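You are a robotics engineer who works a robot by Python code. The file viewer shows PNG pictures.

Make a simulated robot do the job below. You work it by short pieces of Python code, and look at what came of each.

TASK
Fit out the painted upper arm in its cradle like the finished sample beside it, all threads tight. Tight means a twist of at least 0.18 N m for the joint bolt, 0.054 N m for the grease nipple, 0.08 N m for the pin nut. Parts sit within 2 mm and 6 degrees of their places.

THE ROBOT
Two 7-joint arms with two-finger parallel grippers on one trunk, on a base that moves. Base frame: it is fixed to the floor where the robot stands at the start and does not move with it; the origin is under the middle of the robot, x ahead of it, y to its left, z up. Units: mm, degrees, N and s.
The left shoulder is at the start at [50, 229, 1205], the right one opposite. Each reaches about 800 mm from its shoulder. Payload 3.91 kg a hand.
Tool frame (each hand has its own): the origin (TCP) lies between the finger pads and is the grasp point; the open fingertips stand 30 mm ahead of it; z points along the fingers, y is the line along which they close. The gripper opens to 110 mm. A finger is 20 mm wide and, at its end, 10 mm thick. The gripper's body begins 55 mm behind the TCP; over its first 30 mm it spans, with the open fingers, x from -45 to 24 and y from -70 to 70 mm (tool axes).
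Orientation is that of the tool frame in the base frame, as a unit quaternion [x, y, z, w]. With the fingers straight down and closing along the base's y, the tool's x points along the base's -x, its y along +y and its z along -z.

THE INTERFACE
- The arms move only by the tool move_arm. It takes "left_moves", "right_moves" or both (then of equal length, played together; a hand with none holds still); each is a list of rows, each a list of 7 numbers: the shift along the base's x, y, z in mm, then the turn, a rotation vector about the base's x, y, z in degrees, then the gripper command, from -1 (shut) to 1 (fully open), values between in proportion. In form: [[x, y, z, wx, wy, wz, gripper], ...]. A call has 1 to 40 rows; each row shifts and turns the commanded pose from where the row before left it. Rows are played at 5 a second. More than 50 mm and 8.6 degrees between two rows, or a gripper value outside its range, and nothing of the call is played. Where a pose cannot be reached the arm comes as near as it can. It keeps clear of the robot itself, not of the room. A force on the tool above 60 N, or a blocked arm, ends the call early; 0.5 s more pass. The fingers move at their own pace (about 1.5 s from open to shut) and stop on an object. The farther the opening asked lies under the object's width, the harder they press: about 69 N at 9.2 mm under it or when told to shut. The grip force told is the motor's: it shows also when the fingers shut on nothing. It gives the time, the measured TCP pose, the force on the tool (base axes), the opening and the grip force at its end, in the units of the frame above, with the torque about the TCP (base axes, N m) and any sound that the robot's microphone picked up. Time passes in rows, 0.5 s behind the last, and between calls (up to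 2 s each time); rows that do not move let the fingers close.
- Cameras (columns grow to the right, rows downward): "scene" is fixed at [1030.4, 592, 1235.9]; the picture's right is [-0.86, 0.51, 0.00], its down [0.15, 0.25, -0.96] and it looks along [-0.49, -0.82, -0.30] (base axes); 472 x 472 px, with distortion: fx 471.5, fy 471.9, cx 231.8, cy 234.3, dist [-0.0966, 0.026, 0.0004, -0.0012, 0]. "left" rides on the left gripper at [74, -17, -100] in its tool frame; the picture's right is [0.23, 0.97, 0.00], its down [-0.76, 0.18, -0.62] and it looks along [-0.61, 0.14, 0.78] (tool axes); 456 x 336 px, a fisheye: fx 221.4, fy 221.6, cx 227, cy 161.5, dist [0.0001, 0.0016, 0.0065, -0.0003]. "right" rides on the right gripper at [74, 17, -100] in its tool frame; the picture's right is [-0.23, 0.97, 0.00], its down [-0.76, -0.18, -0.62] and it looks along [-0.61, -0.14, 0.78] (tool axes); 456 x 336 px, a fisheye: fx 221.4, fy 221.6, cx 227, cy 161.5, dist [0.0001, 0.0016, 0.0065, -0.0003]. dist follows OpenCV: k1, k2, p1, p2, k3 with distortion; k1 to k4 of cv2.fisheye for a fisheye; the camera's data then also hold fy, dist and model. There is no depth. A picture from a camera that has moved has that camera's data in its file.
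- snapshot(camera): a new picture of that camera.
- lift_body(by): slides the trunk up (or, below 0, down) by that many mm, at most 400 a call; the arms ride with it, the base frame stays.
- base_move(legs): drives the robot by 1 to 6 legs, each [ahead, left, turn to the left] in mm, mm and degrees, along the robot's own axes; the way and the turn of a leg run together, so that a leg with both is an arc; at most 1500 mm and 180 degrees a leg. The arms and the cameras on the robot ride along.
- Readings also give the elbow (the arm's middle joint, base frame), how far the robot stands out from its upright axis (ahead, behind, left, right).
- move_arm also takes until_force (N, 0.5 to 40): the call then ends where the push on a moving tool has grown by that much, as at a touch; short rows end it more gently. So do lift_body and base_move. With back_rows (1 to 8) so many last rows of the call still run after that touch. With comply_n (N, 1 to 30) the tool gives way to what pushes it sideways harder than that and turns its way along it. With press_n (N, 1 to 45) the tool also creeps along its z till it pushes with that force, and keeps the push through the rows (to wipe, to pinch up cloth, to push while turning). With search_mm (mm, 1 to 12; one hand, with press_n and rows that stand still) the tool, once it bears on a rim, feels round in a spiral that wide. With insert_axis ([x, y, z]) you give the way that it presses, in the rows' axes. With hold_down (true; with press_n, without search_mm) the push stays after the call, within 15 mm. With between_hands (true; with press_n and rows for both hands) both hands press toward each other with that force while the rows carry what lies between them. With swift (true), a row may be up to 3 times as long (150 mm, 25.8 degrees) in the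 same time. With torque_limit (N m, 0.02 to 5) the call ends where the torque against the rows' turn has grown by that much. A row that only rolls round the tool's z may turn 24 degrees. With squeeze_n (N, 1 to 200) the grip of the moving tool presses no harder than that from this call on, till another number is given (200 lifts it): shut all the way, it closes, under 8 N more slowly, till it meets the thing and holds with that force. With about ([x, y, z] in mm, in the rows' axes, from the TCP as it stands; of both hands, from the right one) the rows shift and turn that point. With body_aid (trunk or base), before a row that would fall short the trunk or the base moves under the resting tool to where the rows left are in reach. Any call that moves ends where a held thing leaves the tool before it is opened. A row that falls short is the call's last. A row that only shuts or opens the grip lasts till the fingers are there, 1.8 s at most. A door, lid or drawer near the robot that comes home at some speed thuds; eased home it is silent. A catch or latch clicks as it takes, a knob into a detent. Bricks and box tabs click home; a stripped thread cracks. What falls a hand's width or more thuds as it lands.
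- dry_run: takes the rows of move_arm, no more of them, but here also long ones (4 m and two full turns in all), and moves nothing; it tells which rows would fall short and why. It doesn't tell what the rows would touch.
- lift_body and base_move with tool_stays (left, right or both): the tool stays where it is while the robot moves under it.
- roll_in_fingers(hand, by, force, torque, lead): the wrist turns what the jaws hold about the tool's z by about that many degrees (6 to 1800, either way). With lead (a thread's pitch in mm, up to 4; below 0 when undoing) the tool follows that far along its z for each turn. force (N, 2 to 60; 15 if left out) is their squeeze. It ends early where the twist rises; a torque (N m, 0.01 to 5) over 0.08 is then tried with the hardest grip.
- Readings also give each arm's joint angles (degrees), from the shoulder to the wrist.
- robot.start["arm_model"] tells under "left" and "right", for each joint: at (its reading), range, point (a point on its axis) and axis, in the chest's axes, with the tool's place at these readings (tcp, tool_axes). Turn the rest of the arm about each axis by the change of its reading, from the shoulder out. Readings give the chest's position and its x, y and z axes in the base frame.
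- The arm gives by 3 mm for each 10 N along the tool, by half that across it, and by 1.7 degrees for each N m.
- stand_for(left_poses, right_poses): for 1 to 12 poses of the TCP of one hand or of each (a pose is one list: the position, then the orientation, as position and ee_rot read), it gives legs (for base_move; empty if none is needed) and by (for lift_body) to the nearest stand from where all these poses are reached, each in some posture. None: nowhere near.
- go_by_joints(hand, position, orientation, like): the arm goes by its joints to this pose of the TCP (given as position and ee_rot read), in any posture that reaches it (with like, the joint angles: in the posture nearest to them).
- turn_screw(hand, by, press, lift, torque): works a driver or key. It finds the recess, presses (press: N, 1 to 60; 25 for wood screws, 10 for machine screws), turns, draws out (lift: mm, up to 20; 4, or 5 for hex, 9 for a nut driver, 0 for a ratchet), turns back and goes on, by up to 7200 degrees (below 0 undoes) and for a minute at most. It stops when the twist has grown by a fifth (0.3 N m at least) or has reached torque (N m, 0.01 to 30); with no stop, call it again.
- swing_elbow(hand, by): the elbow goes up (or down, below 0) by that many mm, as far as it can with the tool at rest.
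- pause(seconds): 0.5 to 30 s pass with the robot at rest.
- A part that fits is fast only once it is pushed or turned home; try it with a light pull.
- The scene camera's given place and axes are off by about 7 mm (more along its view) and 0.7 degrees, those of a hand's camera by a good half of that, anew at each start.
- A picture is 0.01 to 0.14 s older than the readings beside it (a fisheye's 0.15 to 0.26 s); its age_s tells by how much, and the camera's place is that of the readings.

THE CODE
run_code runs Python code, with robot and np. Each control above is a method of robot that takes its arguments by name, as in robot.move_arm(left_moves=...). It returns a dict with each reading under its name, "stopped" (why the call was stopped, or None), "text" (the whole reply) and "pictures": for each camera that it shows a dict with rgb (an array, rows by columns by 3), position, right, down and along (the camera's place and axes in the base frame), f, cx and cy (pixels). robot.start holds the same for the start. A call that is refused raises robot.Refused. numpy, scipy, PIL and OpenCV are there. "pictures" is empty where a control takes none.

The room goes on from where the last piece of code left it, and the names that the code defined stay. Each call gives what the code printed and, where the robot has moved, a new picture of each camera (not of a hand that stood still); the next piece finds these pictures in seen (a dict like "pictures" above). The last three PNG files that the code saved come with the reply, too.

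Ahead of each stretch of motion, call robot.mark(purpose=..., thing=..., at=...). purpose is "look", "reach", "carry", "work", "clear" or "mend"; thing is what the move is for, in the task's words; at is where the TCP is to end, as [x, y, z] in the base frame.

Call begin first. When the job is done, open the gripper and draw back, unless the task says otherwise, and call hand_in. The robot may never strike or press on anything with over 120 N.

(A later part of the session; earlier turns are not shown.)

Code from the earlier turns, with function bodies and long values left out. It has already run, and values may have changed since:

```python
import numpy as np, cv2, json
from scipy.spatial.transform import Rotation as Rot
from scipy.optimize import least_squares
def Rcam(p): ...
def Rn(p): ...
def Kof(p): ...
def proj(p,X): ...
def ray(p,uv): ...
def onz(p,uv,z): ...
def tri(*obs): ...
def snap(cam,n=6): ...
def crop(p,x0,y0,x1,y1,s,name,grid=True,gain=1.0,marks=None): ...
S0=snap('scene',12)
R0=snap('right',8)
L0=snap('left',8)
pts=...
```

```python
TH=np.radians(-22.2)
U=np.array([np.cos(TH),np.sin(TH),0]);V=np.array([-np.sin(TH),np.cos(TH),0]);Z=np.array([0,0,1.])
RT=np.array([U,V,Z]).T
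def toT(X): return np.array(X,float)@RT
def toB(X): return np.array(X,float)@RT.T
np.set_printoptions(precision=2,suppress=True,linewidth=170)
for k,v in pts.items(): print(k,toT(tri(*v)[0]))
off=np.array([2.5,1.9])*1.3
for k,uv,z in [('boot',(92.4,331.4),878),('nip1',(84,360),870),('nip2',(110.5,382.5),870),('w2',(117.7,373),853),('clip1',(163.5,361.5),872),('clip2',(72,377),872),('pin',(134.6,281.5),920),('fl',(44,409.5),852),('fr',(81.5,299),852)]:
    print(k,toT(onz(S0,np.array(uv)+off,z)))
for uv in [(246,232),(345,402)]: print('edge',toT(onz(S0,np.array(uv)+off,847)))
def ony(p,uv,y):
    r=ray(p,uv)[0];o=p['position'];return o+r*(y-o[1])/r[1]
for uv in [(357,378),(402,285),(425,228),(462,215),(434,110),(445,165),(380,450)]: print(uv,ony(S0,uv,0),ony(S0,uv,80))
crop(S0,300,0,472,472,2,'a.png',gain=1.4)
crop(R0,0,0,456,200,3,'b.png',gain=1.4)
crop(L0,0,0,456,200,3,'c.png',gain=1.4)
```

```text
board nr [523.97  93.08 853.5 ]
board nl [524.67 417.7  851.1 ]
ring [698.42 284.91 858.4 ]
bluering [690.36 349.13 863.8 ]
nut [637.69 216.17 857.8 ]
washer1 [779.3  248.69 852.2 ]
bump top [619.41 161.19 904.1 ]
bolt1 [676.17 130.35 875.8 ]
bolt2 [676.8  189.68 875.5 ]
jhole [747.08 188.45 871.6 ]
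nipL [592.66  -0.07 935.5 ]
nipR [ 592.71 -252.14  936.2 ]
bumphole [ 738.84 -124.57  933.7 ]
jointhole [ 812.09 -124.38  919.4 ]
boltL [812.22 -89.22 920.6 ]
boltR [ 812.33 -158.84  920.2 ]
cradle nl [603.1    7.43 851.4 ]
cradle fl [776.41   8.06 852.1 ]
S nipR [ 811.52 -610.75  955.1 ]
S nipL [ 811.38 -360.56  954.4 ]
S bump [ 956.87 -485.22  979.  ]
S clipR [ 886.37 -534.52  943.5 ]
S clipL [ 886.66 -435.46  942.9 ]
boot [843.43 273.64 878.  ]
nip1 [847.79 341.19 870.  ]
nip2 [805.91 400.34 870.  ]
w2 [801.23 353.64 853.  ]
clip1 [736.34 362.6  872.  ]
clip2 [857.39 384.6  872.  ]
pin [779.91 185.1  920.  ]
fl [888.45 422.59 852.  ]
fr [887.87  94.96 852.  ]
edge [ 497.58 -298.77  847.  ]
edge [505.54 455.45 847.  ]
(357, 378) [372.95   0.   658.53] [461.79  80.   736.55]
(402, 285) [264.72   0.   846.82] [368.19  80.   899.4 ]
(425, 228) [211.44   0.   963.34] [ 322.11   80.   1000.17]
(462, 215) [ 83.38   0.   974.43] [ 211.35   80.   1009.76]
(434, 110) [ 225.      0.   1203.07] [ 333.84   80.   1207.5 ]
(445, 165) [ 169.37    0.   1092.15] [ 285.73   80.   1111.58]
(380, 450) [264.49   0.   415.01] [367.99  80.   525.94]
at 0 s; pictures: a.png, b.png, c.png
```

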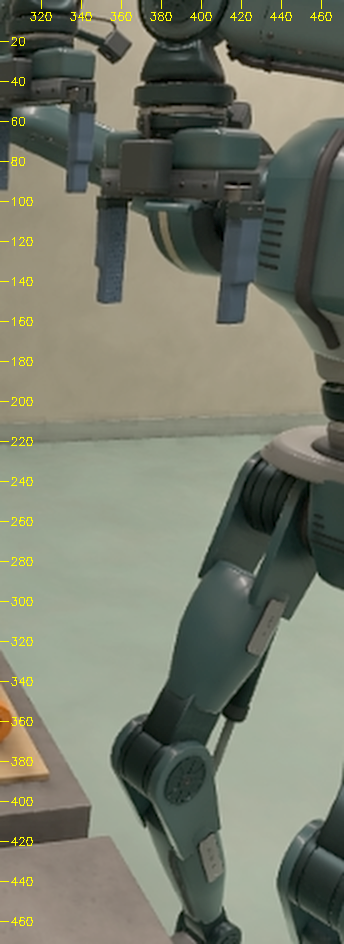

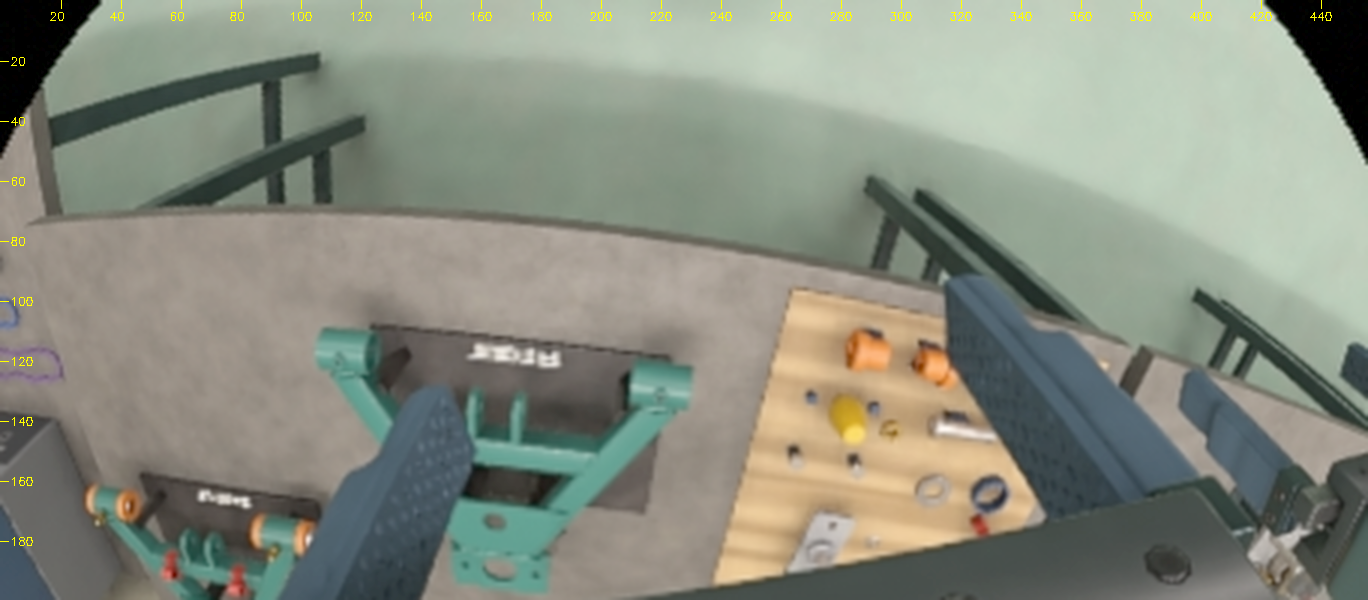

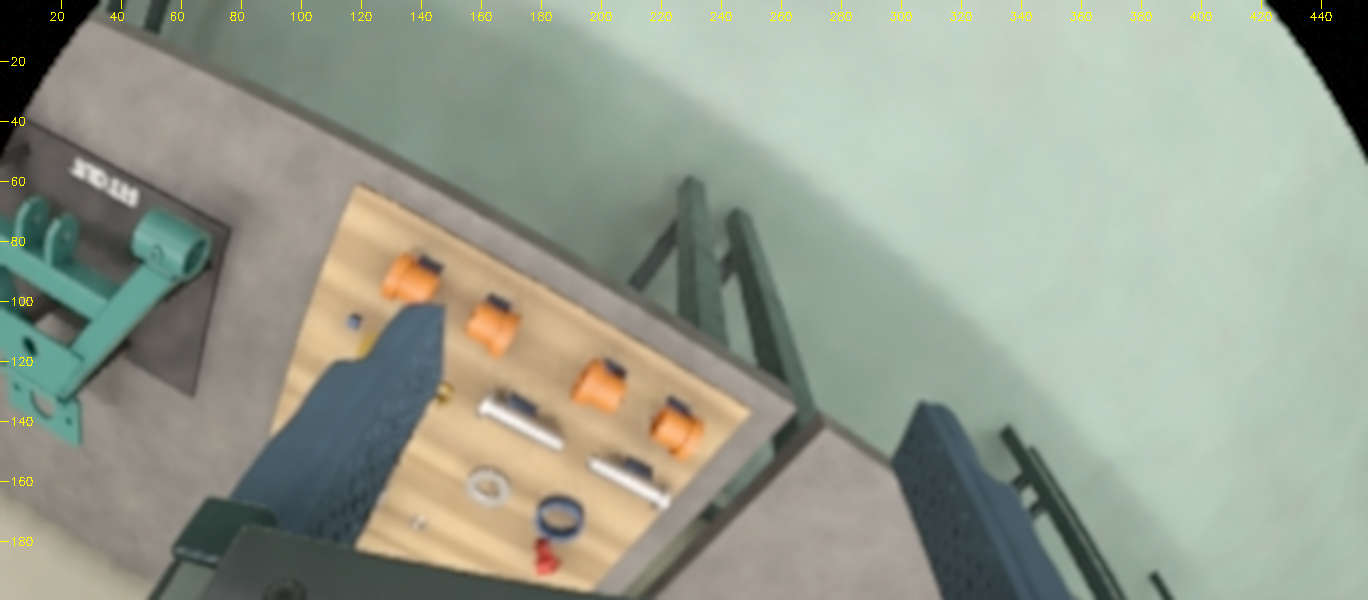

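```python
crop(S0,345,190,472,472,5,'a.png',gain=1.6,marks=proj(S0,[[0,0,z] for z in range(400,1200,50)]))
print(proj(S0,[[0,0,z] for z in range(400,1300,100)]))
AM=robot.start['arm_model']
def fk(hand,q):
    m=AM[hand]; R=np.eye(3); t=np.zeros(3); pts_=[]
    for i in range(7):
        a=np.array(m['axis'][i]);a=a/np.linalg.norm(a);p=np.array(m['point'][i])
        pts_.append(R@p+t)
        Ri=Rot.from_rotvec(a*np.radians(q[i]-m['at'][i])).as_matrix()
        t=t+R@(p-Ri@p); R=R@Ri
    return R@np.array(m['tcp'])+t, R@np.array(m['tool_axes']).T, np.array(pts_)
for h in ('left','right'):
    print(fk(h,robot.start[h+'_joint angles'])[0]+robot.start['chest position'])
m=AM['left'];p=np.array(m['point'])
print(np.linalg.norm(np.diff(p,axis=0),axis=1))
best=0
for q4 in range(2,60,2):
    q=list(m['at']);q[3]=q4;pp=fk('left',q)[2];print(q4,round(np.linalg.norm(pp[5]-pp[1]),1),end='; ')
def Rdown(yaw):  # yaw in table frame, deg; 0: tool x along -U, y along V
    return RT@Rot.from_euler('z',yaw,degrees=True).as_matrix()@np.diag([-1.,1,-1])
def quat(R): return Rot.from_matrix(R).as_quat().tolist()
poses=[list(toB(x))+quat(Rdown(y)) for x,y in [((857,385,880),0),((812,-124,960),0),((812,-160,950),0),((593,-290,930),90),((560,390,880),90),((848,341,880),0)]]
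r=robot.stand_for(left_poses=poses); print(r['text'])
```

```text
[[447.2  416.39]
 [453.19 385.18]
 [459.32 352.11]
 [465.58 317.08]
 [471.91 280.02]
 [478.29 240.9 ]
 [484.67 199.7 ]
 [491.01 156.41]
 [497.25 111.09]]
[ 473.89   97.22 1164.36]
[ 379.86 -170.56 1247.93]
[ 64.4   93.05 217.88  97.99 204.    55.  ]
2 610.5; 4 611.0; 6 611.2; 8 611.2; 10 611.1; 12 610.8; 14 610.3; 16 609.6; 18 608.7; 20 607.6; 22 606.4; 24 604.9; 26 603.3; 28 601.5; 30 599.5; 32 597.4; 34 595.0; 36 592.5; 38 589.8; 40 586.9; 42 583.8; 44 580.5; 46 577.1; 48 573.5; 50 569.7; 52 565.8; 54 561.7; 56 557.4; 58 552.9; legs: [[300.0, -225.0, 0.0], [0.0, 0.0, -30.0]]
by: -100.0
at 0 s; pictures: scene, a.png
```

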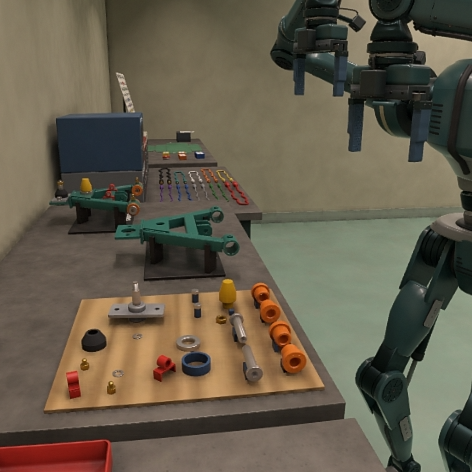

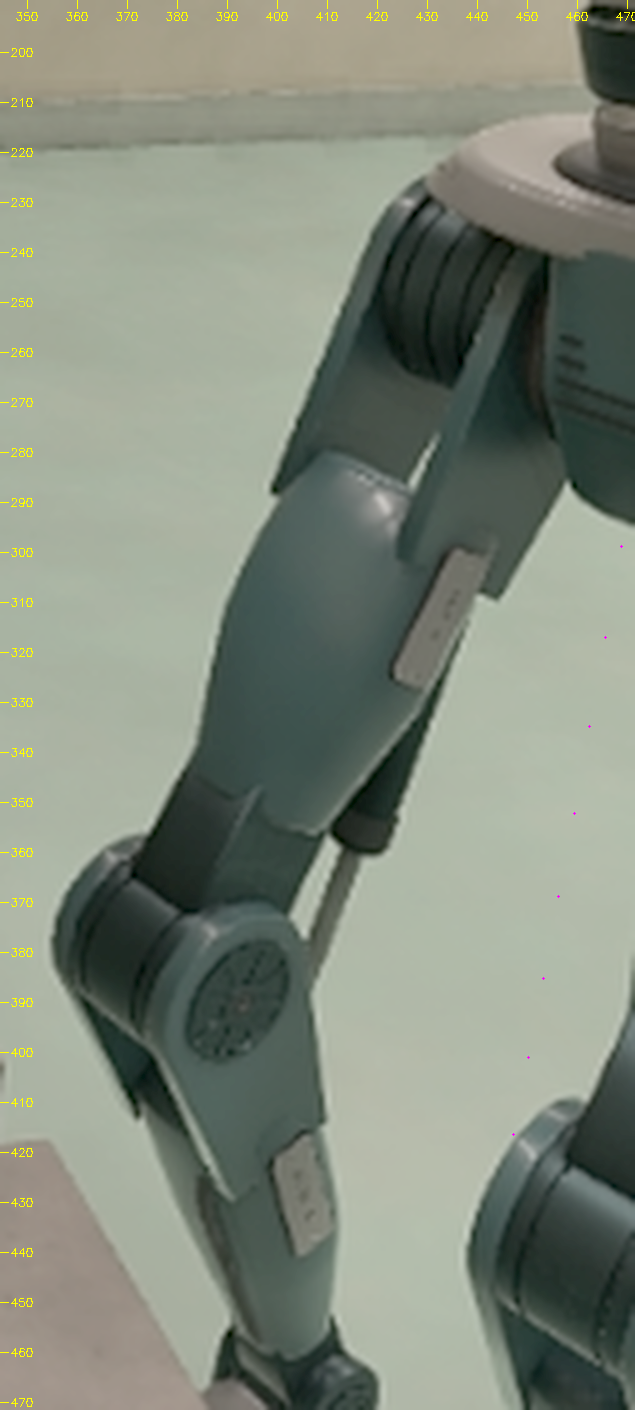

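```python
def ik(hand,pos,R,q0,wel=0.0):
    lo,hi=np.array(AM[hand]['range']).T
    def f(q):
        p,Rr,pp=fk(hand,q)
        return np.r_[p-pos,np.degrees(Rot.from_matrix(Rr@R.T).as_rotvec())*3,0.02*((q-(lo+hi)/2)/((hi-lo)/2))**3*20]
    s=least_squares(f,np.clip(q0,lo+1,hi-1),bounds=(lo,hi),max_nfev=60)
    e=np.linalg.norm(s.fun[:6]); q=s.x
    return e,q,np.min(np.minimum(q-lo,hi-q)),fk(hand,q)[2][3]
def RdT(yaw): return Rot.from_euler('z',yaw,degrees=True).as_matrix()@np.diag([-1.,1,-1])
test=[('b1',(565,150,890),90),('b4',(565,385,890),270),('sl2',(625,390,890),270),('eLo',(593,45,940),270),('eLi',(593,-45,940),90),('eRi',(593,-210,940),270),('eRo',(593,-330,940),90),
('joint',(780,186,910),180),('clip2',(857,385,882),180),('nip1',(848,341,885),180),('J',(812,-124,1000),180),('bR',(812,-160,955),180),('nipR',(593,-252,970),180)]
import time
for a0,b0,zs in [(280,-80,1105),(280,-80,1155),(310,-80,1155)]:
    print(a0,b0,zs)
    for n,x,y in test:
        q0=np.array(AM['left']['at']);q0[6]=-146+y
        e,q,mg,el=ik('left',np.array(x)-[a0,b0,zs],RdT(y),q0)
        print('  ',n,round(e,1),q.round(0),round(mg),(el+[a0,b0,zs]).round(0))
```

```text
280 -80 1105
   b1 0.0 [ 88.  69. -95. 142. -95.  87. -17.] 2 [ 460.  431. 1099.]
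   b4 0.0 [ 57. 105. -68. 121. -88.  77. 107.] 23 [ 280.  453. 1146.]
   sl2 0.0 [ 46.  94. -53. 110. -90.  83. 107.] 32 [ 335.  459. 1117.]
   eLo 0.0 [ 133.   32. -129.  132.  -69.   59.  172.] 0 [ 538.  300. 1279.]
   eLi 0.0 [ 108.   22. -101.  123.  -78.   78.    7.] 21 [ 611.  249. 1191.]
   eRi 0.0 [ 134.  -18. -121.   94.  -40.   53.  172.] 0 [ 546.   35. 1297.]
   eRo 26.2 [ 95. -23. -90.  73. -85.  83.   6.] 0 [ 606.    9. 1130.]
   joint 0.0 [  96.   50. -100.   92.  -86.   85.   42.] 30 [ 545.  372. 1125.]
   clip2 0.0 [ 88.  46. -94.  45. -87.  85.  -1.] 30 [ 558.  359. 1096.]
   nip1 0.0 [ 90.  49. -96.  58. -87.  85.   9.] 30 [ 550.  368. 1101.]
   J 0.0 [ 105.   -3. -101.   55.  -71.   90.   56.] 20 [ 629.  114. 1184.]
   bR 0.0 [ 99.  -9. -98.  48. -77.  89.  56.] 14 [ 630.   79. 1147.]
   nipR 0.0 [109. -16. -96.  83. -70.  81.  96.] 7 [ 608.   46. 1198.]
280 -80 1155
   b1 0.0 [  75.   68.  -93.  140. -107.   84.  -17.] 4 [ 460.  429. 1119.]
   b4 0.0 [ 48. 103. -69. 120. -93.  68. 109.] 24 [ 296.  455. 1195.]
   sl2 0.0 [ 31.  92. -46. 109. -93.  75. 108.] 35 [ 343.  459. 1159.]
   eLo 0.0 [ 136.   18. -144.  132.  -69.   39.  172.] 0 [ 548.  233. 1360.]
   eLi 0.0 [  99.   22. -104.  123.  -88.   77.   10.] 21 [ 622.  246. 1199.]
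   eRi 0.5 [ 131.  -23. -126.   94.  -40.   46.  172.] 0 [ 550.   13. 1327.]
   eRo 26.2 [ 84. -23. -90.  73. -96.  84.   6.] 0 [ 606.    9. 1128.]
   joint 0.0 [ 88.  49. -97.  91. -91.  81.  42.] 34 [ 547.  371. 1146.]
   clip2 0.0 [ 82.  45. -91.  42. -89.  81.  -2.] 34 [ 562.  353. 1120.]
   nip1 0.0 [ 83.  47. -93.  56. -90.  80.   8.] 35 [ 552.  364. 1125.]
   J 0.0 [  99.   -2. -100.   57.  -77.   87.   58.] 21 [ 636.  119. 1202.]
   bR 0.0 [ 92.  -9. -98.  48. -83.  86.  57.] 14 [ 633.   81. 1165.]
   nipR 0.0 [100. -16. -97.  84. -79.  81.  99.] 7 [ 619.   44. 1202.]
310 -80 1155
   b1 5.8 [ 113.   62. -136.  144. -104.   67.  -10.] 0 [ 511.  416. 1203.]
   b4 0.0 [ 53. 108. -77. 124. -93.  65. 108.] 20 [ 300.  449. 1207.]
   sl2 0.0 [ 47.  98. -65. 114. -93.  71. 108.] 30 [ 349.  459. 1177.]
   eLo 4.2 [ 142.   12. -147.  137.  -65.   32.  172.] 0 [ 563.  204. 1383.]
   eLi 0.0 [ 100.   21. -104.  128.  -89.   76.   16.] 16 [ 653.  241. 1202.]
   eRi 8.4 [ 133.  -23. -125.   99.  -37.   43.  172.] 0 [ 571.   13. 1338.]
   eRo 27.9 [ 84. -23. -90.  78. -97.  84.  11.] 0 [ 636.    9. 1124.]
   joint 0.0 [ 88.  53. -97.  99. -93.  82.  46.] 33 [ 560.  386. 1145.]
   clip2 0.0 [ 81.  53. -91.  56. -90.  80.   4.] 35 [ 561.  384. 1123.]
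   nip1 0.0 [ 82.  54. -92.  67. -91.  80.  13.] 35 [ 556.  389. 1127.]
   J 0.0 [ 101.    1. -101.   68.  -76.   85.   64.] 24 [ 665.  137. 1212.]
   bR 0.0 [ 94.  -5. -99.  60. -82.  84.  65.] 18 [ 666.  101. 1174.]
   nipR 0.0 [101. -17. -97.  89. -79.  80. 104.] 6 [ 646.   40. 1207.]
at 0 s; pictures: none, as the robot has not moved
```

```python
def evalstand(a0,b0,hd,zs,test,hand='left'):
    Rh=Rot.from_euler('z',hd,degrees=True).as_matrix()
    print('stand',a0,b0,hd,zs)
    for n,x,y in test:
        q0=np.array(AM[hand]['at']);q0[6]=np.clip(-120+y,-170,170)
        e,q,mg,el=ik(hand,Rh.T@(np.array(x)-[a0,b0,zs]),Rh.T@RdT(y),q0)
        print('  ',n,round(e,1),q.round(0),round(mg),(Rh@el+[a0,b0,zs]).round(0))
near=[('b1',(565,150,890),90),('b4',(565,385,890),90),('sl2',(625,400,890),90),('eLo',(593,45,940),90),('eRi',(593,-210,940),90),('eRo',(593,-350,940),90),('eRoH',(593,-350,1010),90)]
far=[('bump',(619,161,900),90),('joint',(780,186,910),90),('clip2',(857,385,882),180),('nip1',(848,341,885),180),('J',(812,-124,1030),180),('bR',(812,-160,955),180),('nipR',(593,-252,970),180),('clipR',(668,-175,970),90)]
evalstand(175,-110,-20,1155,near)
evalstand(190,-150,-15,1155,near)
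evalstand(200,-180,-10,1155,near)
evalstand(290,-90,-5,1155,far)
evalstand(270,-80,-15,1155,far+near)
```

```text
stand 175 -110 -20 1155
   b1 0.0 [  38.   97.  -58.  133. -100.   71.  -31.] 11 [ 401.  381. 1180.]
   b4 0.0 [ 71. 117. -94. 105. -87.  67. -84.] 30 [ 287.  396. 1194.]
   sl2 0.0 [ 69. 107. -90.  91. -84.  70. -87.] 40 [ 342.  395. 1181.]
   eLo 0.0 [ 85.  75. -90. 129. -94.  87. -15.] 15 [ 496.  329. 1146.]
   eRi 0.0 [  97.   23. -103.  101.  -86.   79.    7.] 36 [ 609.   85. 1186.]
   eRo 0.0 [  93.   -3. -100.   68.  -83.   82.    1.] 20 [ 577.  -52. 1169.]
   eRoH 0.0 [ 103.   -3. -100.   68.  -74.   85.   -1.] 20 [ 571.  -51. 1220.]
stand 190 -150 -15 1155
   b1 0.0 [ 38.  97. -58. 130. -99.  71. -39.] 14 [ 373.  359. 1179.]
   b4 0.0 [ 75. 112. -95.  98. -87.  71. -89.] 35 [ 282.  368. 1179.]
   sl2 0.0 [ 58. 102. -79.  84. -81.  70. -93.] 45 [ 344.  364. 1181.]
   eLo 0.0 [ 84.  75. -89. 129. -94.  87. -21.] 15 [ 468.  318. 1145.]
   eRi 0.0 [  97.   23. -103.  106.  -86.   79.    6.] 36 [ 605.   85. 1188.]
   eRo 0.0 [  94.   -2. -100.   76.  -83.   81.    3.] 21 [ 587.  -53. 1174.]
   eRoH 0.0 [ 104.   -2. -100.   76.  -74.   84.    1.] 21 [ 579.  -51. 1228.]
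stand 200 -180 -10 1155
   b1 0.0 [ 35.  94. -53. 127. -98.  74. -44.] 17 [ 350.  341. 1166.]
   b4 0.0 [ 58. 106. -81.  93. -82.  68. -94.] 41 [ 289.  345. 1192.]
   sl2 0.0 [ 51.  95. -69.  78. -83.  73. -98.] 42 [ 342.  343. 1165.]
   eLo 0.0 [ 86.  74. -90. 128. -94.  87. -26.] 16 [ 444.  306. 1147.]
   eRi 0.0 [  98.   22. -103.  108.  -86.   78.    4.] 36 [ 594.   85. 1190.]
   eRo 0.0 [  95.   -3. -100.   80.  -84.   81.    2.] 20 [ 586.  -53. 1177.]
   eRoH 0.0 [105.  -3. -99.  80. -73.  83.   1.] 20 [ 577.  -51. 1232.]
stand 290 -90 -5 1155
   bump 0.0 [  71.   76.  -85.  135. -103.   84.  -25.] 9 [ 474.  421. 1127.]
   joint 0.0 [ 86.  60. -94.  99. -93.  82. -46.] 33 [ 552.  377. 1141.]
   clip2 0.0 [ 80.  58. -90.  53. -89.  80.   1.] 35 [ 561.  368. 1123.]
   nip1 0.0 [ 81.  60. -90.  65. -91.  80.  10.] 35 [ 554.  375. 1126.]
   J 0.0 [ 105.    9. -102.   69.  -72.   86.   63.] 29 [ 661.  135. 1233.]
   bR 0.0 [  95.    3. -100.   64.  -81.   83.   65.] 26 [ 668.  102. 1177.]
   nipR 0.0 [102.  -9. -99.  92. -79.  79. 105.] 14 [ 650.   38. 1213.]
   clipR 0.0 [ 102.    6. -101.   96.  -79.   79.    3.] 29 [ 664.  121. 1214.]
stand 270 -80 -15 1155
   bump 0.0 [  36.   89.  -52.  139. -103.   80.  -24.] 5 [ 480.  422. 1145.]
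   joint 0.0 [ 79.  73. -87. 103. -95.  83. -45.] 32 [ 555.  382. 1136.]
   clip2 0.0 [ 81.  72. -95.  59. -86.  77.   2.] 38 [ 563.  376. 1136.]
   nip1 0.0 [ 80.  73. -91.  70. -89.  78.  12.] 37 [ 556.  382. 1135.]
   J 0.0 [ 106.   21. -103.   76.  -74.   87.   67.] 28 [ 678.  145. 1232.]
   bR 0.0 [  96.   15. -101.   70.  -82.   83.   69.] 32 [ 687.  111. 1180.]
   nipR 0.0 [ 102.    1. -101.   96.  -79.   78.  108.] 24 [ 667.   34. 1218.]
   clipR 0.0 [ 102.   17. -102.  101.  -80.   79.    7.] 36 [ 683.  121. 1213.]
   b1 16.4 [ 125.   90. -147.  144. -104.   78.  -19.] 0 [ 478.  422. 1149.]
   b4 0.0 [ 54. 125. -89. 123. -88.  55. -78.] 21 [ 319.  418. 1250.]
   sl2 0.0 [ 69. 115. -92. 112. -89.  67. -79.] 32 [ 350.  435. 1196.]
   eLo 0.0 [ 91.  63. -98. 143. -95.  85.   5.] 1 [ 601.  344. 1156.]
   eRi 0.0 [  98.    8. -102.  105.  -85.   77.   21.] 31 [ 680.   70. 1196.]
   eRo 0.0 [ 92. -17. -97.  69. -85.  83.  11.] 6 [ 629.  -53. 1163.]
   eRoH 0.0 [103. -17. -97.  69. -74.  85.   9.] 6 [ 622.  -52. 1220.]
at 0 s; pictures: none, as the robot has not moved
```

```python
LOG=[]
def show(r,hands=('left',)):
    LOG.append({k:v for k,v in r.items() if k!='pictures'})
    print('t',r.get('time_s'),'stopped:',r.get('stopped'))
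    for h in hands:
        if h+'_position' in r:
            R=RT.T@Rot.from_quat(r[h+'_ee_rot']).as_matrix()
            yaw=np.degrees(np.arctan2(-R[1,0],-R[0,0]))
            print(' ',h,'T',toT(r[h+'_position']).round(1),'yaw %.1f'%yaw,'z',R[:,2].round(3),'F',toT(r[h+'_wrist_force']).round(1),'M',np.round(toT(r[h+'_ft_torque']),3).tolist(),'gap',r[h+'_finger_gap'],'grip',r[h+'_finger_force'],'q',r[h+'_joint angles'])
    known=('time_s','left_','right_','trunk travel','robot x','stands out','chest ')
    for l in r['text'].split('\n'):
        if l.strip() and not l.startswith(known): print('  >',l)
robot.mark(purpose='reach',thing='bushings on the parts board',at=[569,-412,1164])
r=robot.base_move(legs=[[182,-203,-32.2]])
show(r,('left','right')); print(r['text']); print(toT(list(r['robot x, y, heading'][:2])+[0]))
last=r
```

```text
t 2.5 stopped: None
  left T [ 680.1 -161.7 1164.7] yaw -9.3 z [-0. -0. -1.] F [ 0.3  0.1 -0.4] M [-0.017, 0.015, 0.03] gap 110.1 grip 0.1 q [106.7, 26.4, -86.2, 87.5, -75.3, 101.7, -116.9]
  right T [ 545.4 -410.1 1248.4] yaw -9.4 z [ 0.  0. -1.] F [ 0.8 -0.9  0.4] M [-0.013, -0.048, 0.0] gap 110.1 grip 0.0 q [119.6, 42.4, -82.8, 103.9, -60.8, 109.8, -111.9]
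time_s: 2.5
left_position: [568.6, -406.7, 1164.7]
left_ee_rot: [0.271, 0.962, 0.0, -0.001]
left_wrist_force: [0.3, 0.0, -0.4]
left_ft_torque: [-0.01, 0.02, 0.03]
left_finger_gap: 110.1
left_finger_force: 0.1
left_joint angles: [106.7, 26.4, -86.2, 87.5, -75.3, 101.7, -116.9]
left_elbow: [571.5, -114.1, 1289.4]
right_position: [350.0, -585.8, 1248.4]
right_ee_rot: [0.272, 0.962, 0.0, 0.0]
right_wrist_force: [0.4, -1.1, 0.4]
right_ft_torque: [-0.03, -0.04, 0.0]
right_finger_gap: 110.1
right_finger_force: 0.0
right_joint angles: [119.6, 42.4, -82.8, 103.9, -60.8, 109.8, -111.9]
right_elbow: [117.8, -740.2, 1326.6]
trunk travel left (down, up): [-425.0, 78.0]
robot x, y, heading: [115.0, -247.0, -31.5]
stands out: [519.0, 295.0, 412.0, 486.0]
chest position: [116.6, -241.0, 1204.9]
chest axes: [[0.8523, -0.523, 0.0004], [0.523, 0.8523, -0.0007], [0.0, 0.0008, 1.0]]
[ 199.8  -185.24    0.  ]
at 3 s; pictures: scene, right, left
```

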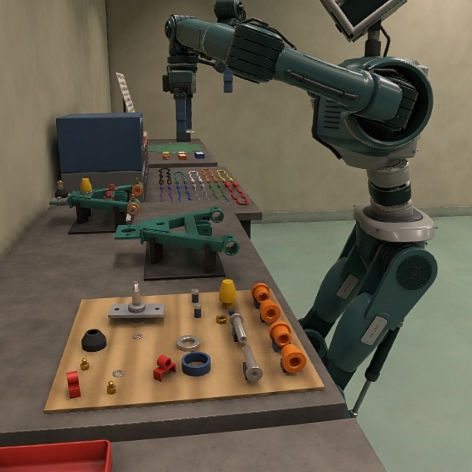

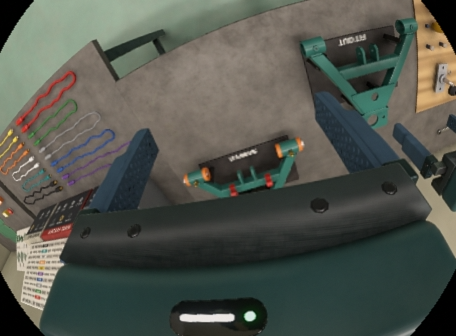

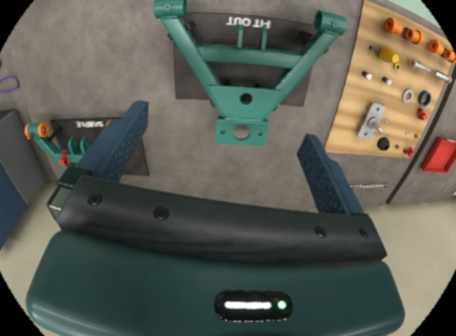

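```python
R1=snap('right',8); L1=snap('left',8)
print(R1['position'],L1['position'],seen['left']['position'],seen['right']['position'])
crop(L1,145,0,360,155,6,'a.png',gain=1.2)
crop(L1,325,0,456,170,7,'b.png',gain=1.1)
crop(R1,175,125,315,205,9,'c.png',gain=1.2)
```

```text
[ 296.2 -531.3 1347.8] [ 498.9 -382.7 1265. ] [ 498.9 -382.7 1265. ] [ 296.2 -531.3 1347.8]
at 3 s; pictures: a.png, b.png, c.png
```

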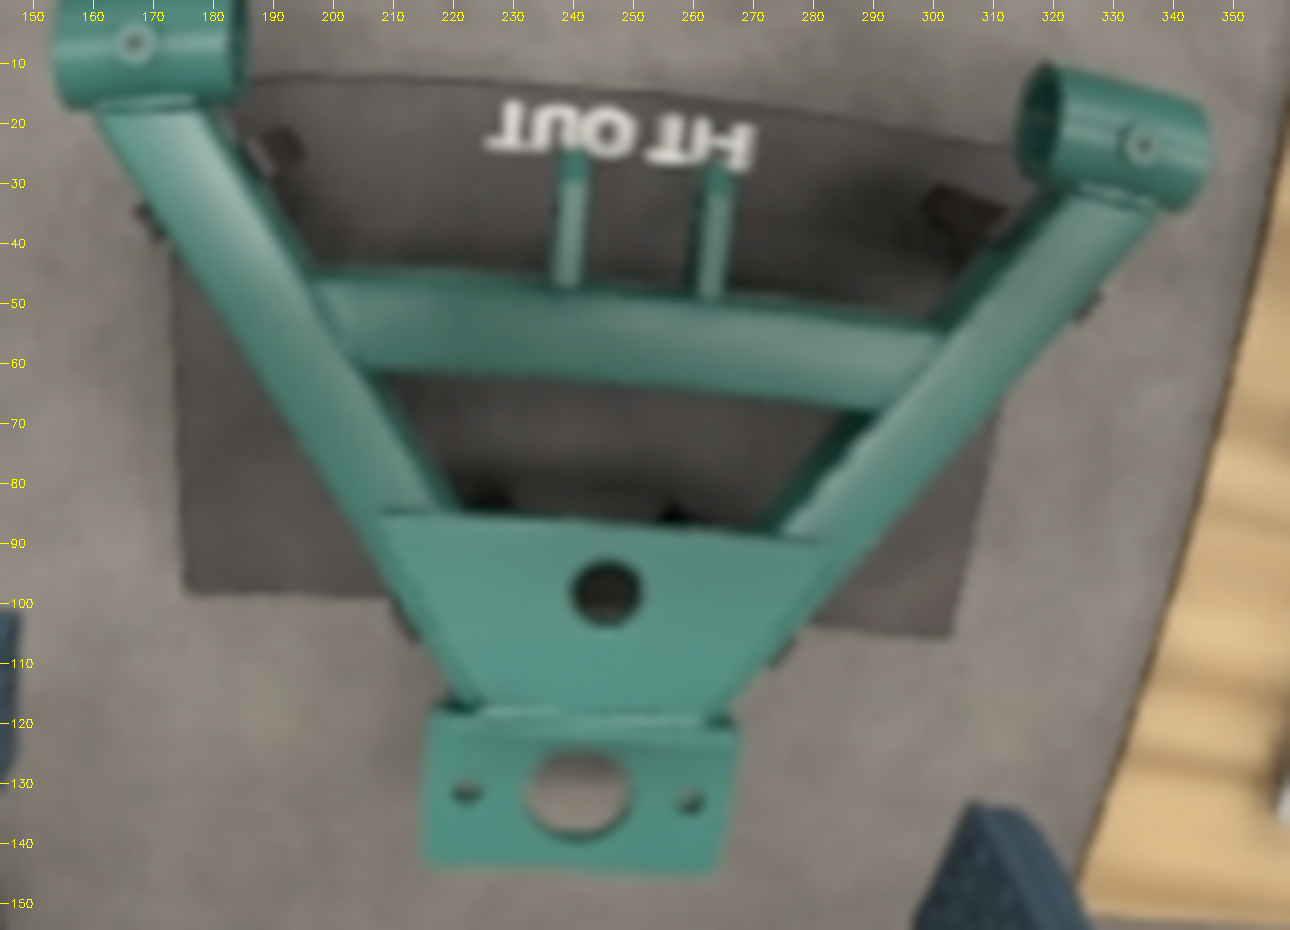

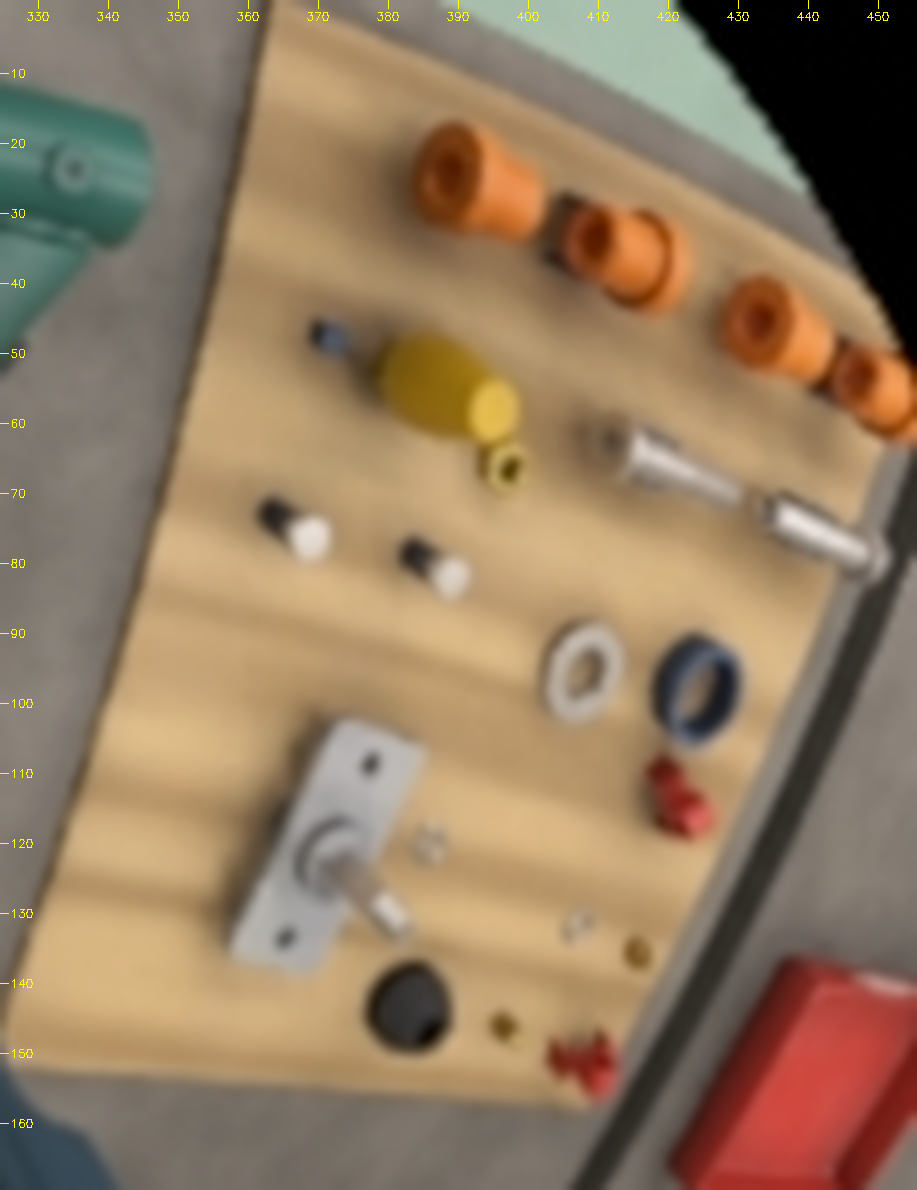

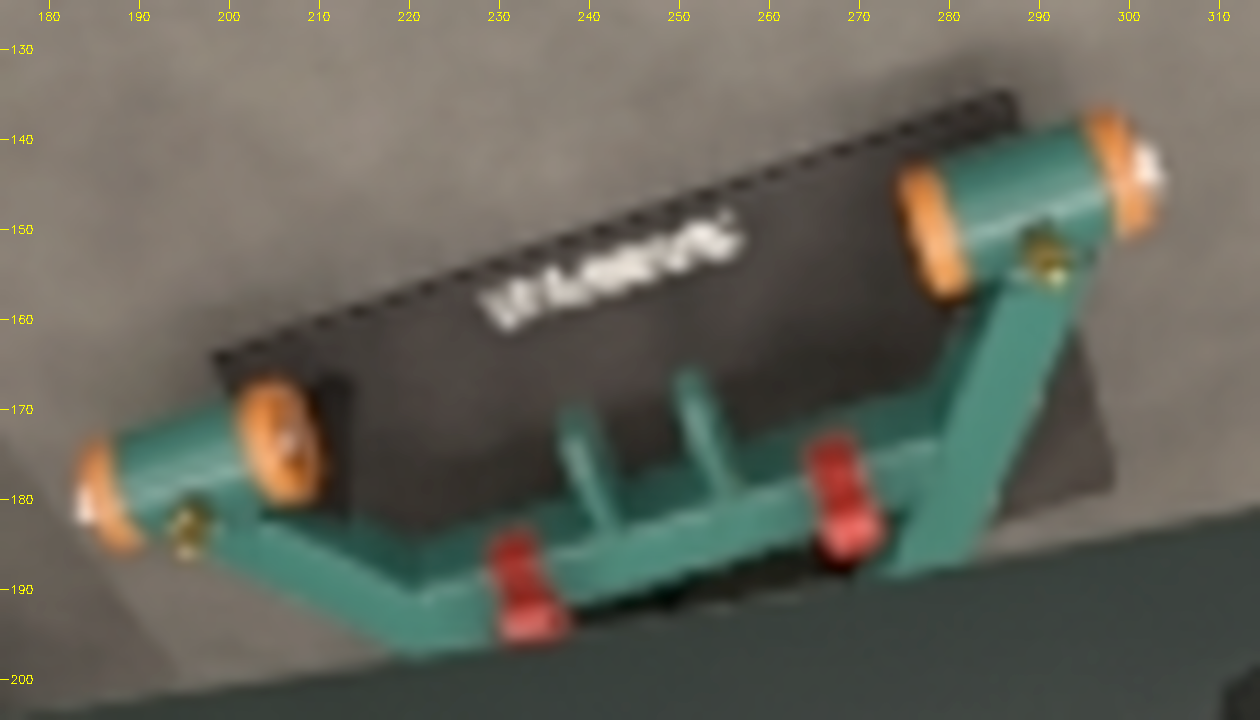

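```python
from scipy.spatial.transform import Slerp
CAMOFF={'left':np.array([74,-17,-100.]),'right':np.array([74,17,-100.])}
def meas(r,h):
    R=Rot.from_quat(r[h+'_ee_rot']).as_matrix(); out=[np.array(r[h+'_position'])]
    C=np.array(r['chest axes']).T; p,Rf,_=fk(h,r[h+'_joint angles'])
    out.append(C@p+r['chest position'])
    if h in r.get('pictures',{}): out.append(r['pictures'][h]['position']-R@CAMOFF[h])
    return toT(np.array(out)),RT.T@R,RT.T@C@Rf
def orth(R):
    u,s,vt=np.linalg.svd(R);return u@vt
CMD={}
for h in ('left','right'):
    m,Ra,Rb=meas(last,h); print(m); CMD[h]=[m.mean(0),orth(Ra+Rb)]
GR={'left':110.,'right':110.}
def g_of(gap): return float(np.clip(gap/55.-1,-1,1))
def path(h,wps,gap=None,step=35.,rstep=7.5,blend=25.,gspan=(0,1),nmin=1):
    """wps: list of (pos, R or None) in the table frame; smooth, eased rows"""
    p0,R0_=CMD[h]; Ps=[np.array(p0,float)]; Rs=[R0_]
    for w in wps:
        Ps.append(np.array(w[0],float)); Rs.append(Rs[-1] if w[1] is None else w[1])
    cost=[max(np.linalg.norm(Ps[i+1]-Ps[i])/step,np.degrees(Rot.from_matrix(Rs[i+1]@Rs[i].T).magnitude())/rstep,1e-4) for i in range(len(wps))]
    s=np.r_[0,np.cumsum(cost)]; tot=s[-1]
    sl=Slerp(s,Rot.from_matrix(np.array(Rs))); Pa=np.array(Ps)
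    def P(t): return np.array([np.interp(t,s,Pa[:,k]) for k in range(3)])
    def Pb(t):
        w=min(blend/step,t,tot-t)
        if w<=1e-9 or len(wps)==1: return P(t)
        return np.mean([P(t+d*w) for d in np.linspace(-1,1,9)],0)
    n=max(int(np.ceil(tot+(1.2 if tot>1.5 else 0))),nmin)
    w=np.ones(n)
    if n>=4: w[0]=.5;w[-1]=.35; w[-2]=.8
    while (w/w.sum()*tot).max()>1.1:
        n+=1;w=np.ones(n)
        if n>=4: w[0]=.5;w[-1]=.35; w[-2]=.8
    ts=np.clip(np.cumsum(w)/w.sum()*tot,0,tot)
    rows=[];pp=Ps[0];Rp=Rs[0];g0=GR[h];g1=g0 if gap is None else gap
    for i,t in enumerate(ts):
        p=Pb(t);R=sl(t).as_matrix()
        f=np.clip(((i+1)/n-gspan[0])/max(gspan[1]-gspan[0],1e-6),0,1)
        rows.append(list(toB(p-pp))+list(toB(np.degrees(Rot.from_matrix(R@Rp.T).as_rotvec())))+[g_of(g0+(g1-g0)*f)])
        pp=p;Rp=R
    return [[float(x) for x in r] for r in rows]
def still(h,n=1,gap=None): return [[0,0,0,0,0,0,g_of(GR[h] if gap is None else gap)] for i in range(n)]
def play(left=None,right=None,**kw):
    global last
    if left is not None and right is not None:
        n=max(len(left),len(right))
        left=left+[[0]*6+[left[-1][6]]]*(n-len(left)); right=right+[[0]*6+[right[-1][6]]]*(n-len(right))
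    a={}
    if left is not None:a['left_moves']=left
    if right is not None:a['right_moves']=right
    r=robot.move_arm(**a,**kw); last=r
    hs=[h for h,x in (('left',left),('right',right)) if x is not None]
    show(r,hs)
    for h,rows in (('left',left),('right',right)):
        if rows is None: continue
        p,R=CMD[h]
        for w in rows:
            p=p+toT(w[:3]); R=Rot.from_rotvec(np.radians(toT(w[3:6]))).as_matrix()@R
        GR[h]=(rows[-1][6]+1)*55
        m,Ra,Rb=meas(r,h)
        print('  cmd',p.round(2),'meas-cmd',(m-p).round(1).tolist(),'drot',np.degrees(Rot.from_matrix(Ra@R.T).as_rotvec()).round(2))
        if r['stopped'] or 'press_n' in kw or 'comply_n' in kw:
            p=m.mean(0); print('  re-anchored',p.round(2))
        CMD[h]=[p,R]
    return r
def dry(left=None,right=None):
    if left is not None and right is not None:
        n=max(len(left),len(right))
        left=left+[[0]*6+[left[-1][6]]]*(n-len(left)); right=right+[[0]*6+[right[-1][6]]]*(n-len(right))
    a={}
    if left is not None:a['left_moves']=left
    if right is not None:a['right_moves']=right
    print(len(left or right),'rows;',robot.dry_run(**a)['text'])
def mark(purpose,thing,atT): robot.mark(purpose=purpose,thing=thing,at=[float(round(x,1)) for x in toB(atT)])
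off=np.array([2,1.9])
pb=toT(onz(S0,np.array([141,202])+off,847));print('box corner',pb)
r_=toT(ray(S0,np.array([142,118])+off)[0]);o=toT(S0['position']);print('box top',o+r_*(pb[1]-o[1])/r_[1])
Rlook=Rot.from_euler('y',-30,degrees=True).as_matrix()@RdT(0)
print(Rlook)
rr=path('right',[((885,-555,1050),Rlook)])
ll=path('left',[((590,75,1030),RdT(90))])
dry(ll,rr)
```

```text
[[ 680.12 -161.71 1164.7 ]
 [ 682.12 -160.5  1164.18]]
[[ 545.39 -410.13 1248.4 ]
 [ 545.88 -409.42 1247.9 ]]
box corner [ 803.28 -714.63  847.  ]
box top [ 785.4  -714.63 1138.53]
[[-0.87  0.    0.5 ]
 [ 0.    1.    0.  ]
 [-0.5   0.   -0.87]]
15 rows; right hand would fall short: row 14 (row 14: joint 7 at its end (1 is at the shoulder); short by 12.0 mm and 1.0 degrees; another posture of the arm reaches the last pose; with body_aid the robot looks for a place from which the rows are in reach)
at 3 s; pictures: scene
```

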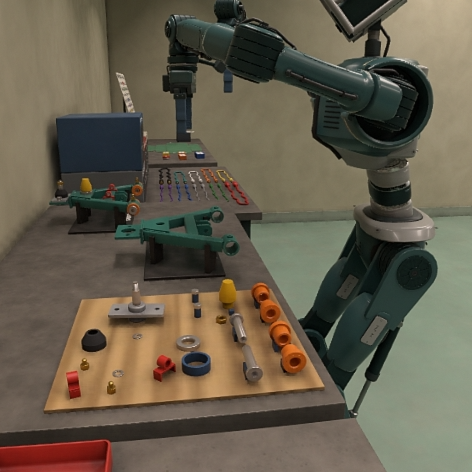

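```python
def dry(left=None,right=None):
    if left is not None and right is not None:
        n=max(len(left),len(right))
        left=left+[[0]*6+[left[-1][6]]]*(n-len(left)); right=right+[[0]*6+[right[-1][6]]]*(n-len(right))
    a={}
    if left is not None:a['left_moves']=left
    if right is not None:a['right_moves']=right
    t=robot.dry_run(**a)['text']; print(len(left or right),'rows;',t); return t
def fakecam(h,pos,R):
    p=dict(L0 if h=='left' else R0); s=-1 if h=='left' else 1
    ax=np.array([[-0.2277*s,0.9737,0],[-0.761,-0.178*s,-0.6237],[-0.6074,-0.142*s,0.7817]])
    p['position']=toB(np.array(pos)+R@CAMOFF[h]); p['right'],p['down'],p['along']=toB(ax@R.T); return p
for yaw,b in [(-8,-490),(-14,-490)]:
    Rlook=Rot.from_euler('z',yaw,degrees=True).as_matrix()@Rot.from_euler('y',-30,degrees=True).as_matrix()@RdT(0)
    fc=fakecam('right',(885,b,1050),Rlook); print(toT(fc['position']))
    print(proj(fc,toB([[1030,-450,930],[1030,-520,930],[1030,-485,975],[886,-435,940],[886,-535,940],[957,-485,935]])))
    rr=path('right',[((885,b,1050),Rlook)])
    dry(ll,rr)
```

```text
[ 774.39 -457.29 1099.6 ]
[[280.07 105.31]
 [231.62 118.4 ]
 [261.6  140.49]
 [275.42  19.21]
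 [167.    57.2 ]
 [241.37  81.75]]
15 rows; every row is in reach
[ 778.42 -445.91 1099.6 ]
[[290.24 100.64]
 [242.44 116.31]
 [272.83 137.24]
 [273.87  13.84]
 [169.94  60.3 ]
 [247.68  79.3 ]]
15 rows; every row is in reach
at 3 s; pictures: scene
```

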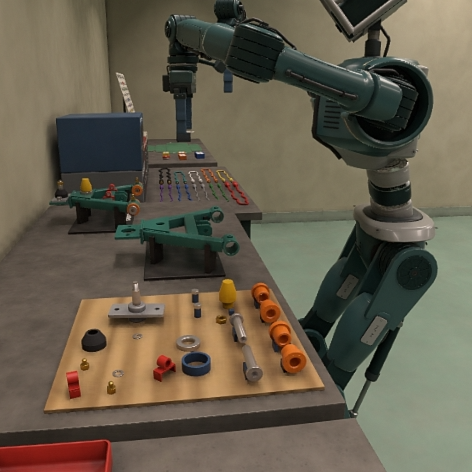

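```python
Rlook=Rot.from_euler('z',-8,degrees=True).as_matrix()@Rot.from_euler('y',-30,degrees=True).as_matrix()@RdT(0)
rr=path('right',[((885,-490,1050),Rlook)])
ll=path('left',[((598,35,1030),RdT(90))])
mark('look','finished sample',(885,-490,1050))
r=play(ll,rr)
R2=snap('right',8); L2=snap('left',8); rd2=r
crop(R2,195,55,315,160,10,'a.png',gain=1.2)
crop(R2,120,0,330,110,6,'b.png',gain=1.2)
crop(L2,130,0,340,200,5,'c.png',gain=1.1)
```

```text
t 5.9 stopped: None
  left T [ 598.    35.2 1031.9] yaw 90.2 z [ 0.  0. -1.] F [-0.3  0.7 -0.4] M [0.011, 0.026, 0.01] gap 110.1 grip 0.1 q [100.3, 70.0, -97.8, 125.7, -86.2, 89.6, -25.1]
  right T [ 882.4 -492.1 1046.9] yaw -7.9 z [ 0.49 -0.07 -0.87] F [ 0.  -0.1 -0.7] M [-0.006, 0.041, -0.01] gap 110.1 grip 0.1 q [93.2, 17.8, -96.9, 42.8, -96.8, 61.0, -153.1]
  > left joints allow a turn about the tool's z of: [140.0, -190.0]
  > right joints allow a turn about the tool's z of: [330.0, -10.0]
  cmd [ 598.   35. 1030.] meas-cmd [[0.0, 0.2, 1.9], [-0.7, 1.9, 1.8]] drot [ 0.25 -0.03  0.18]
  cmd [ 885. -490. 1050.] meas-cmd [[-2.6, -2.1, -3.1], [-3.0, -0.4, -3.7]] drot [-0.08 -0.01  0.06]
at 6 s; pictures: scene, right, left, a.png, b.png, c.png
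```

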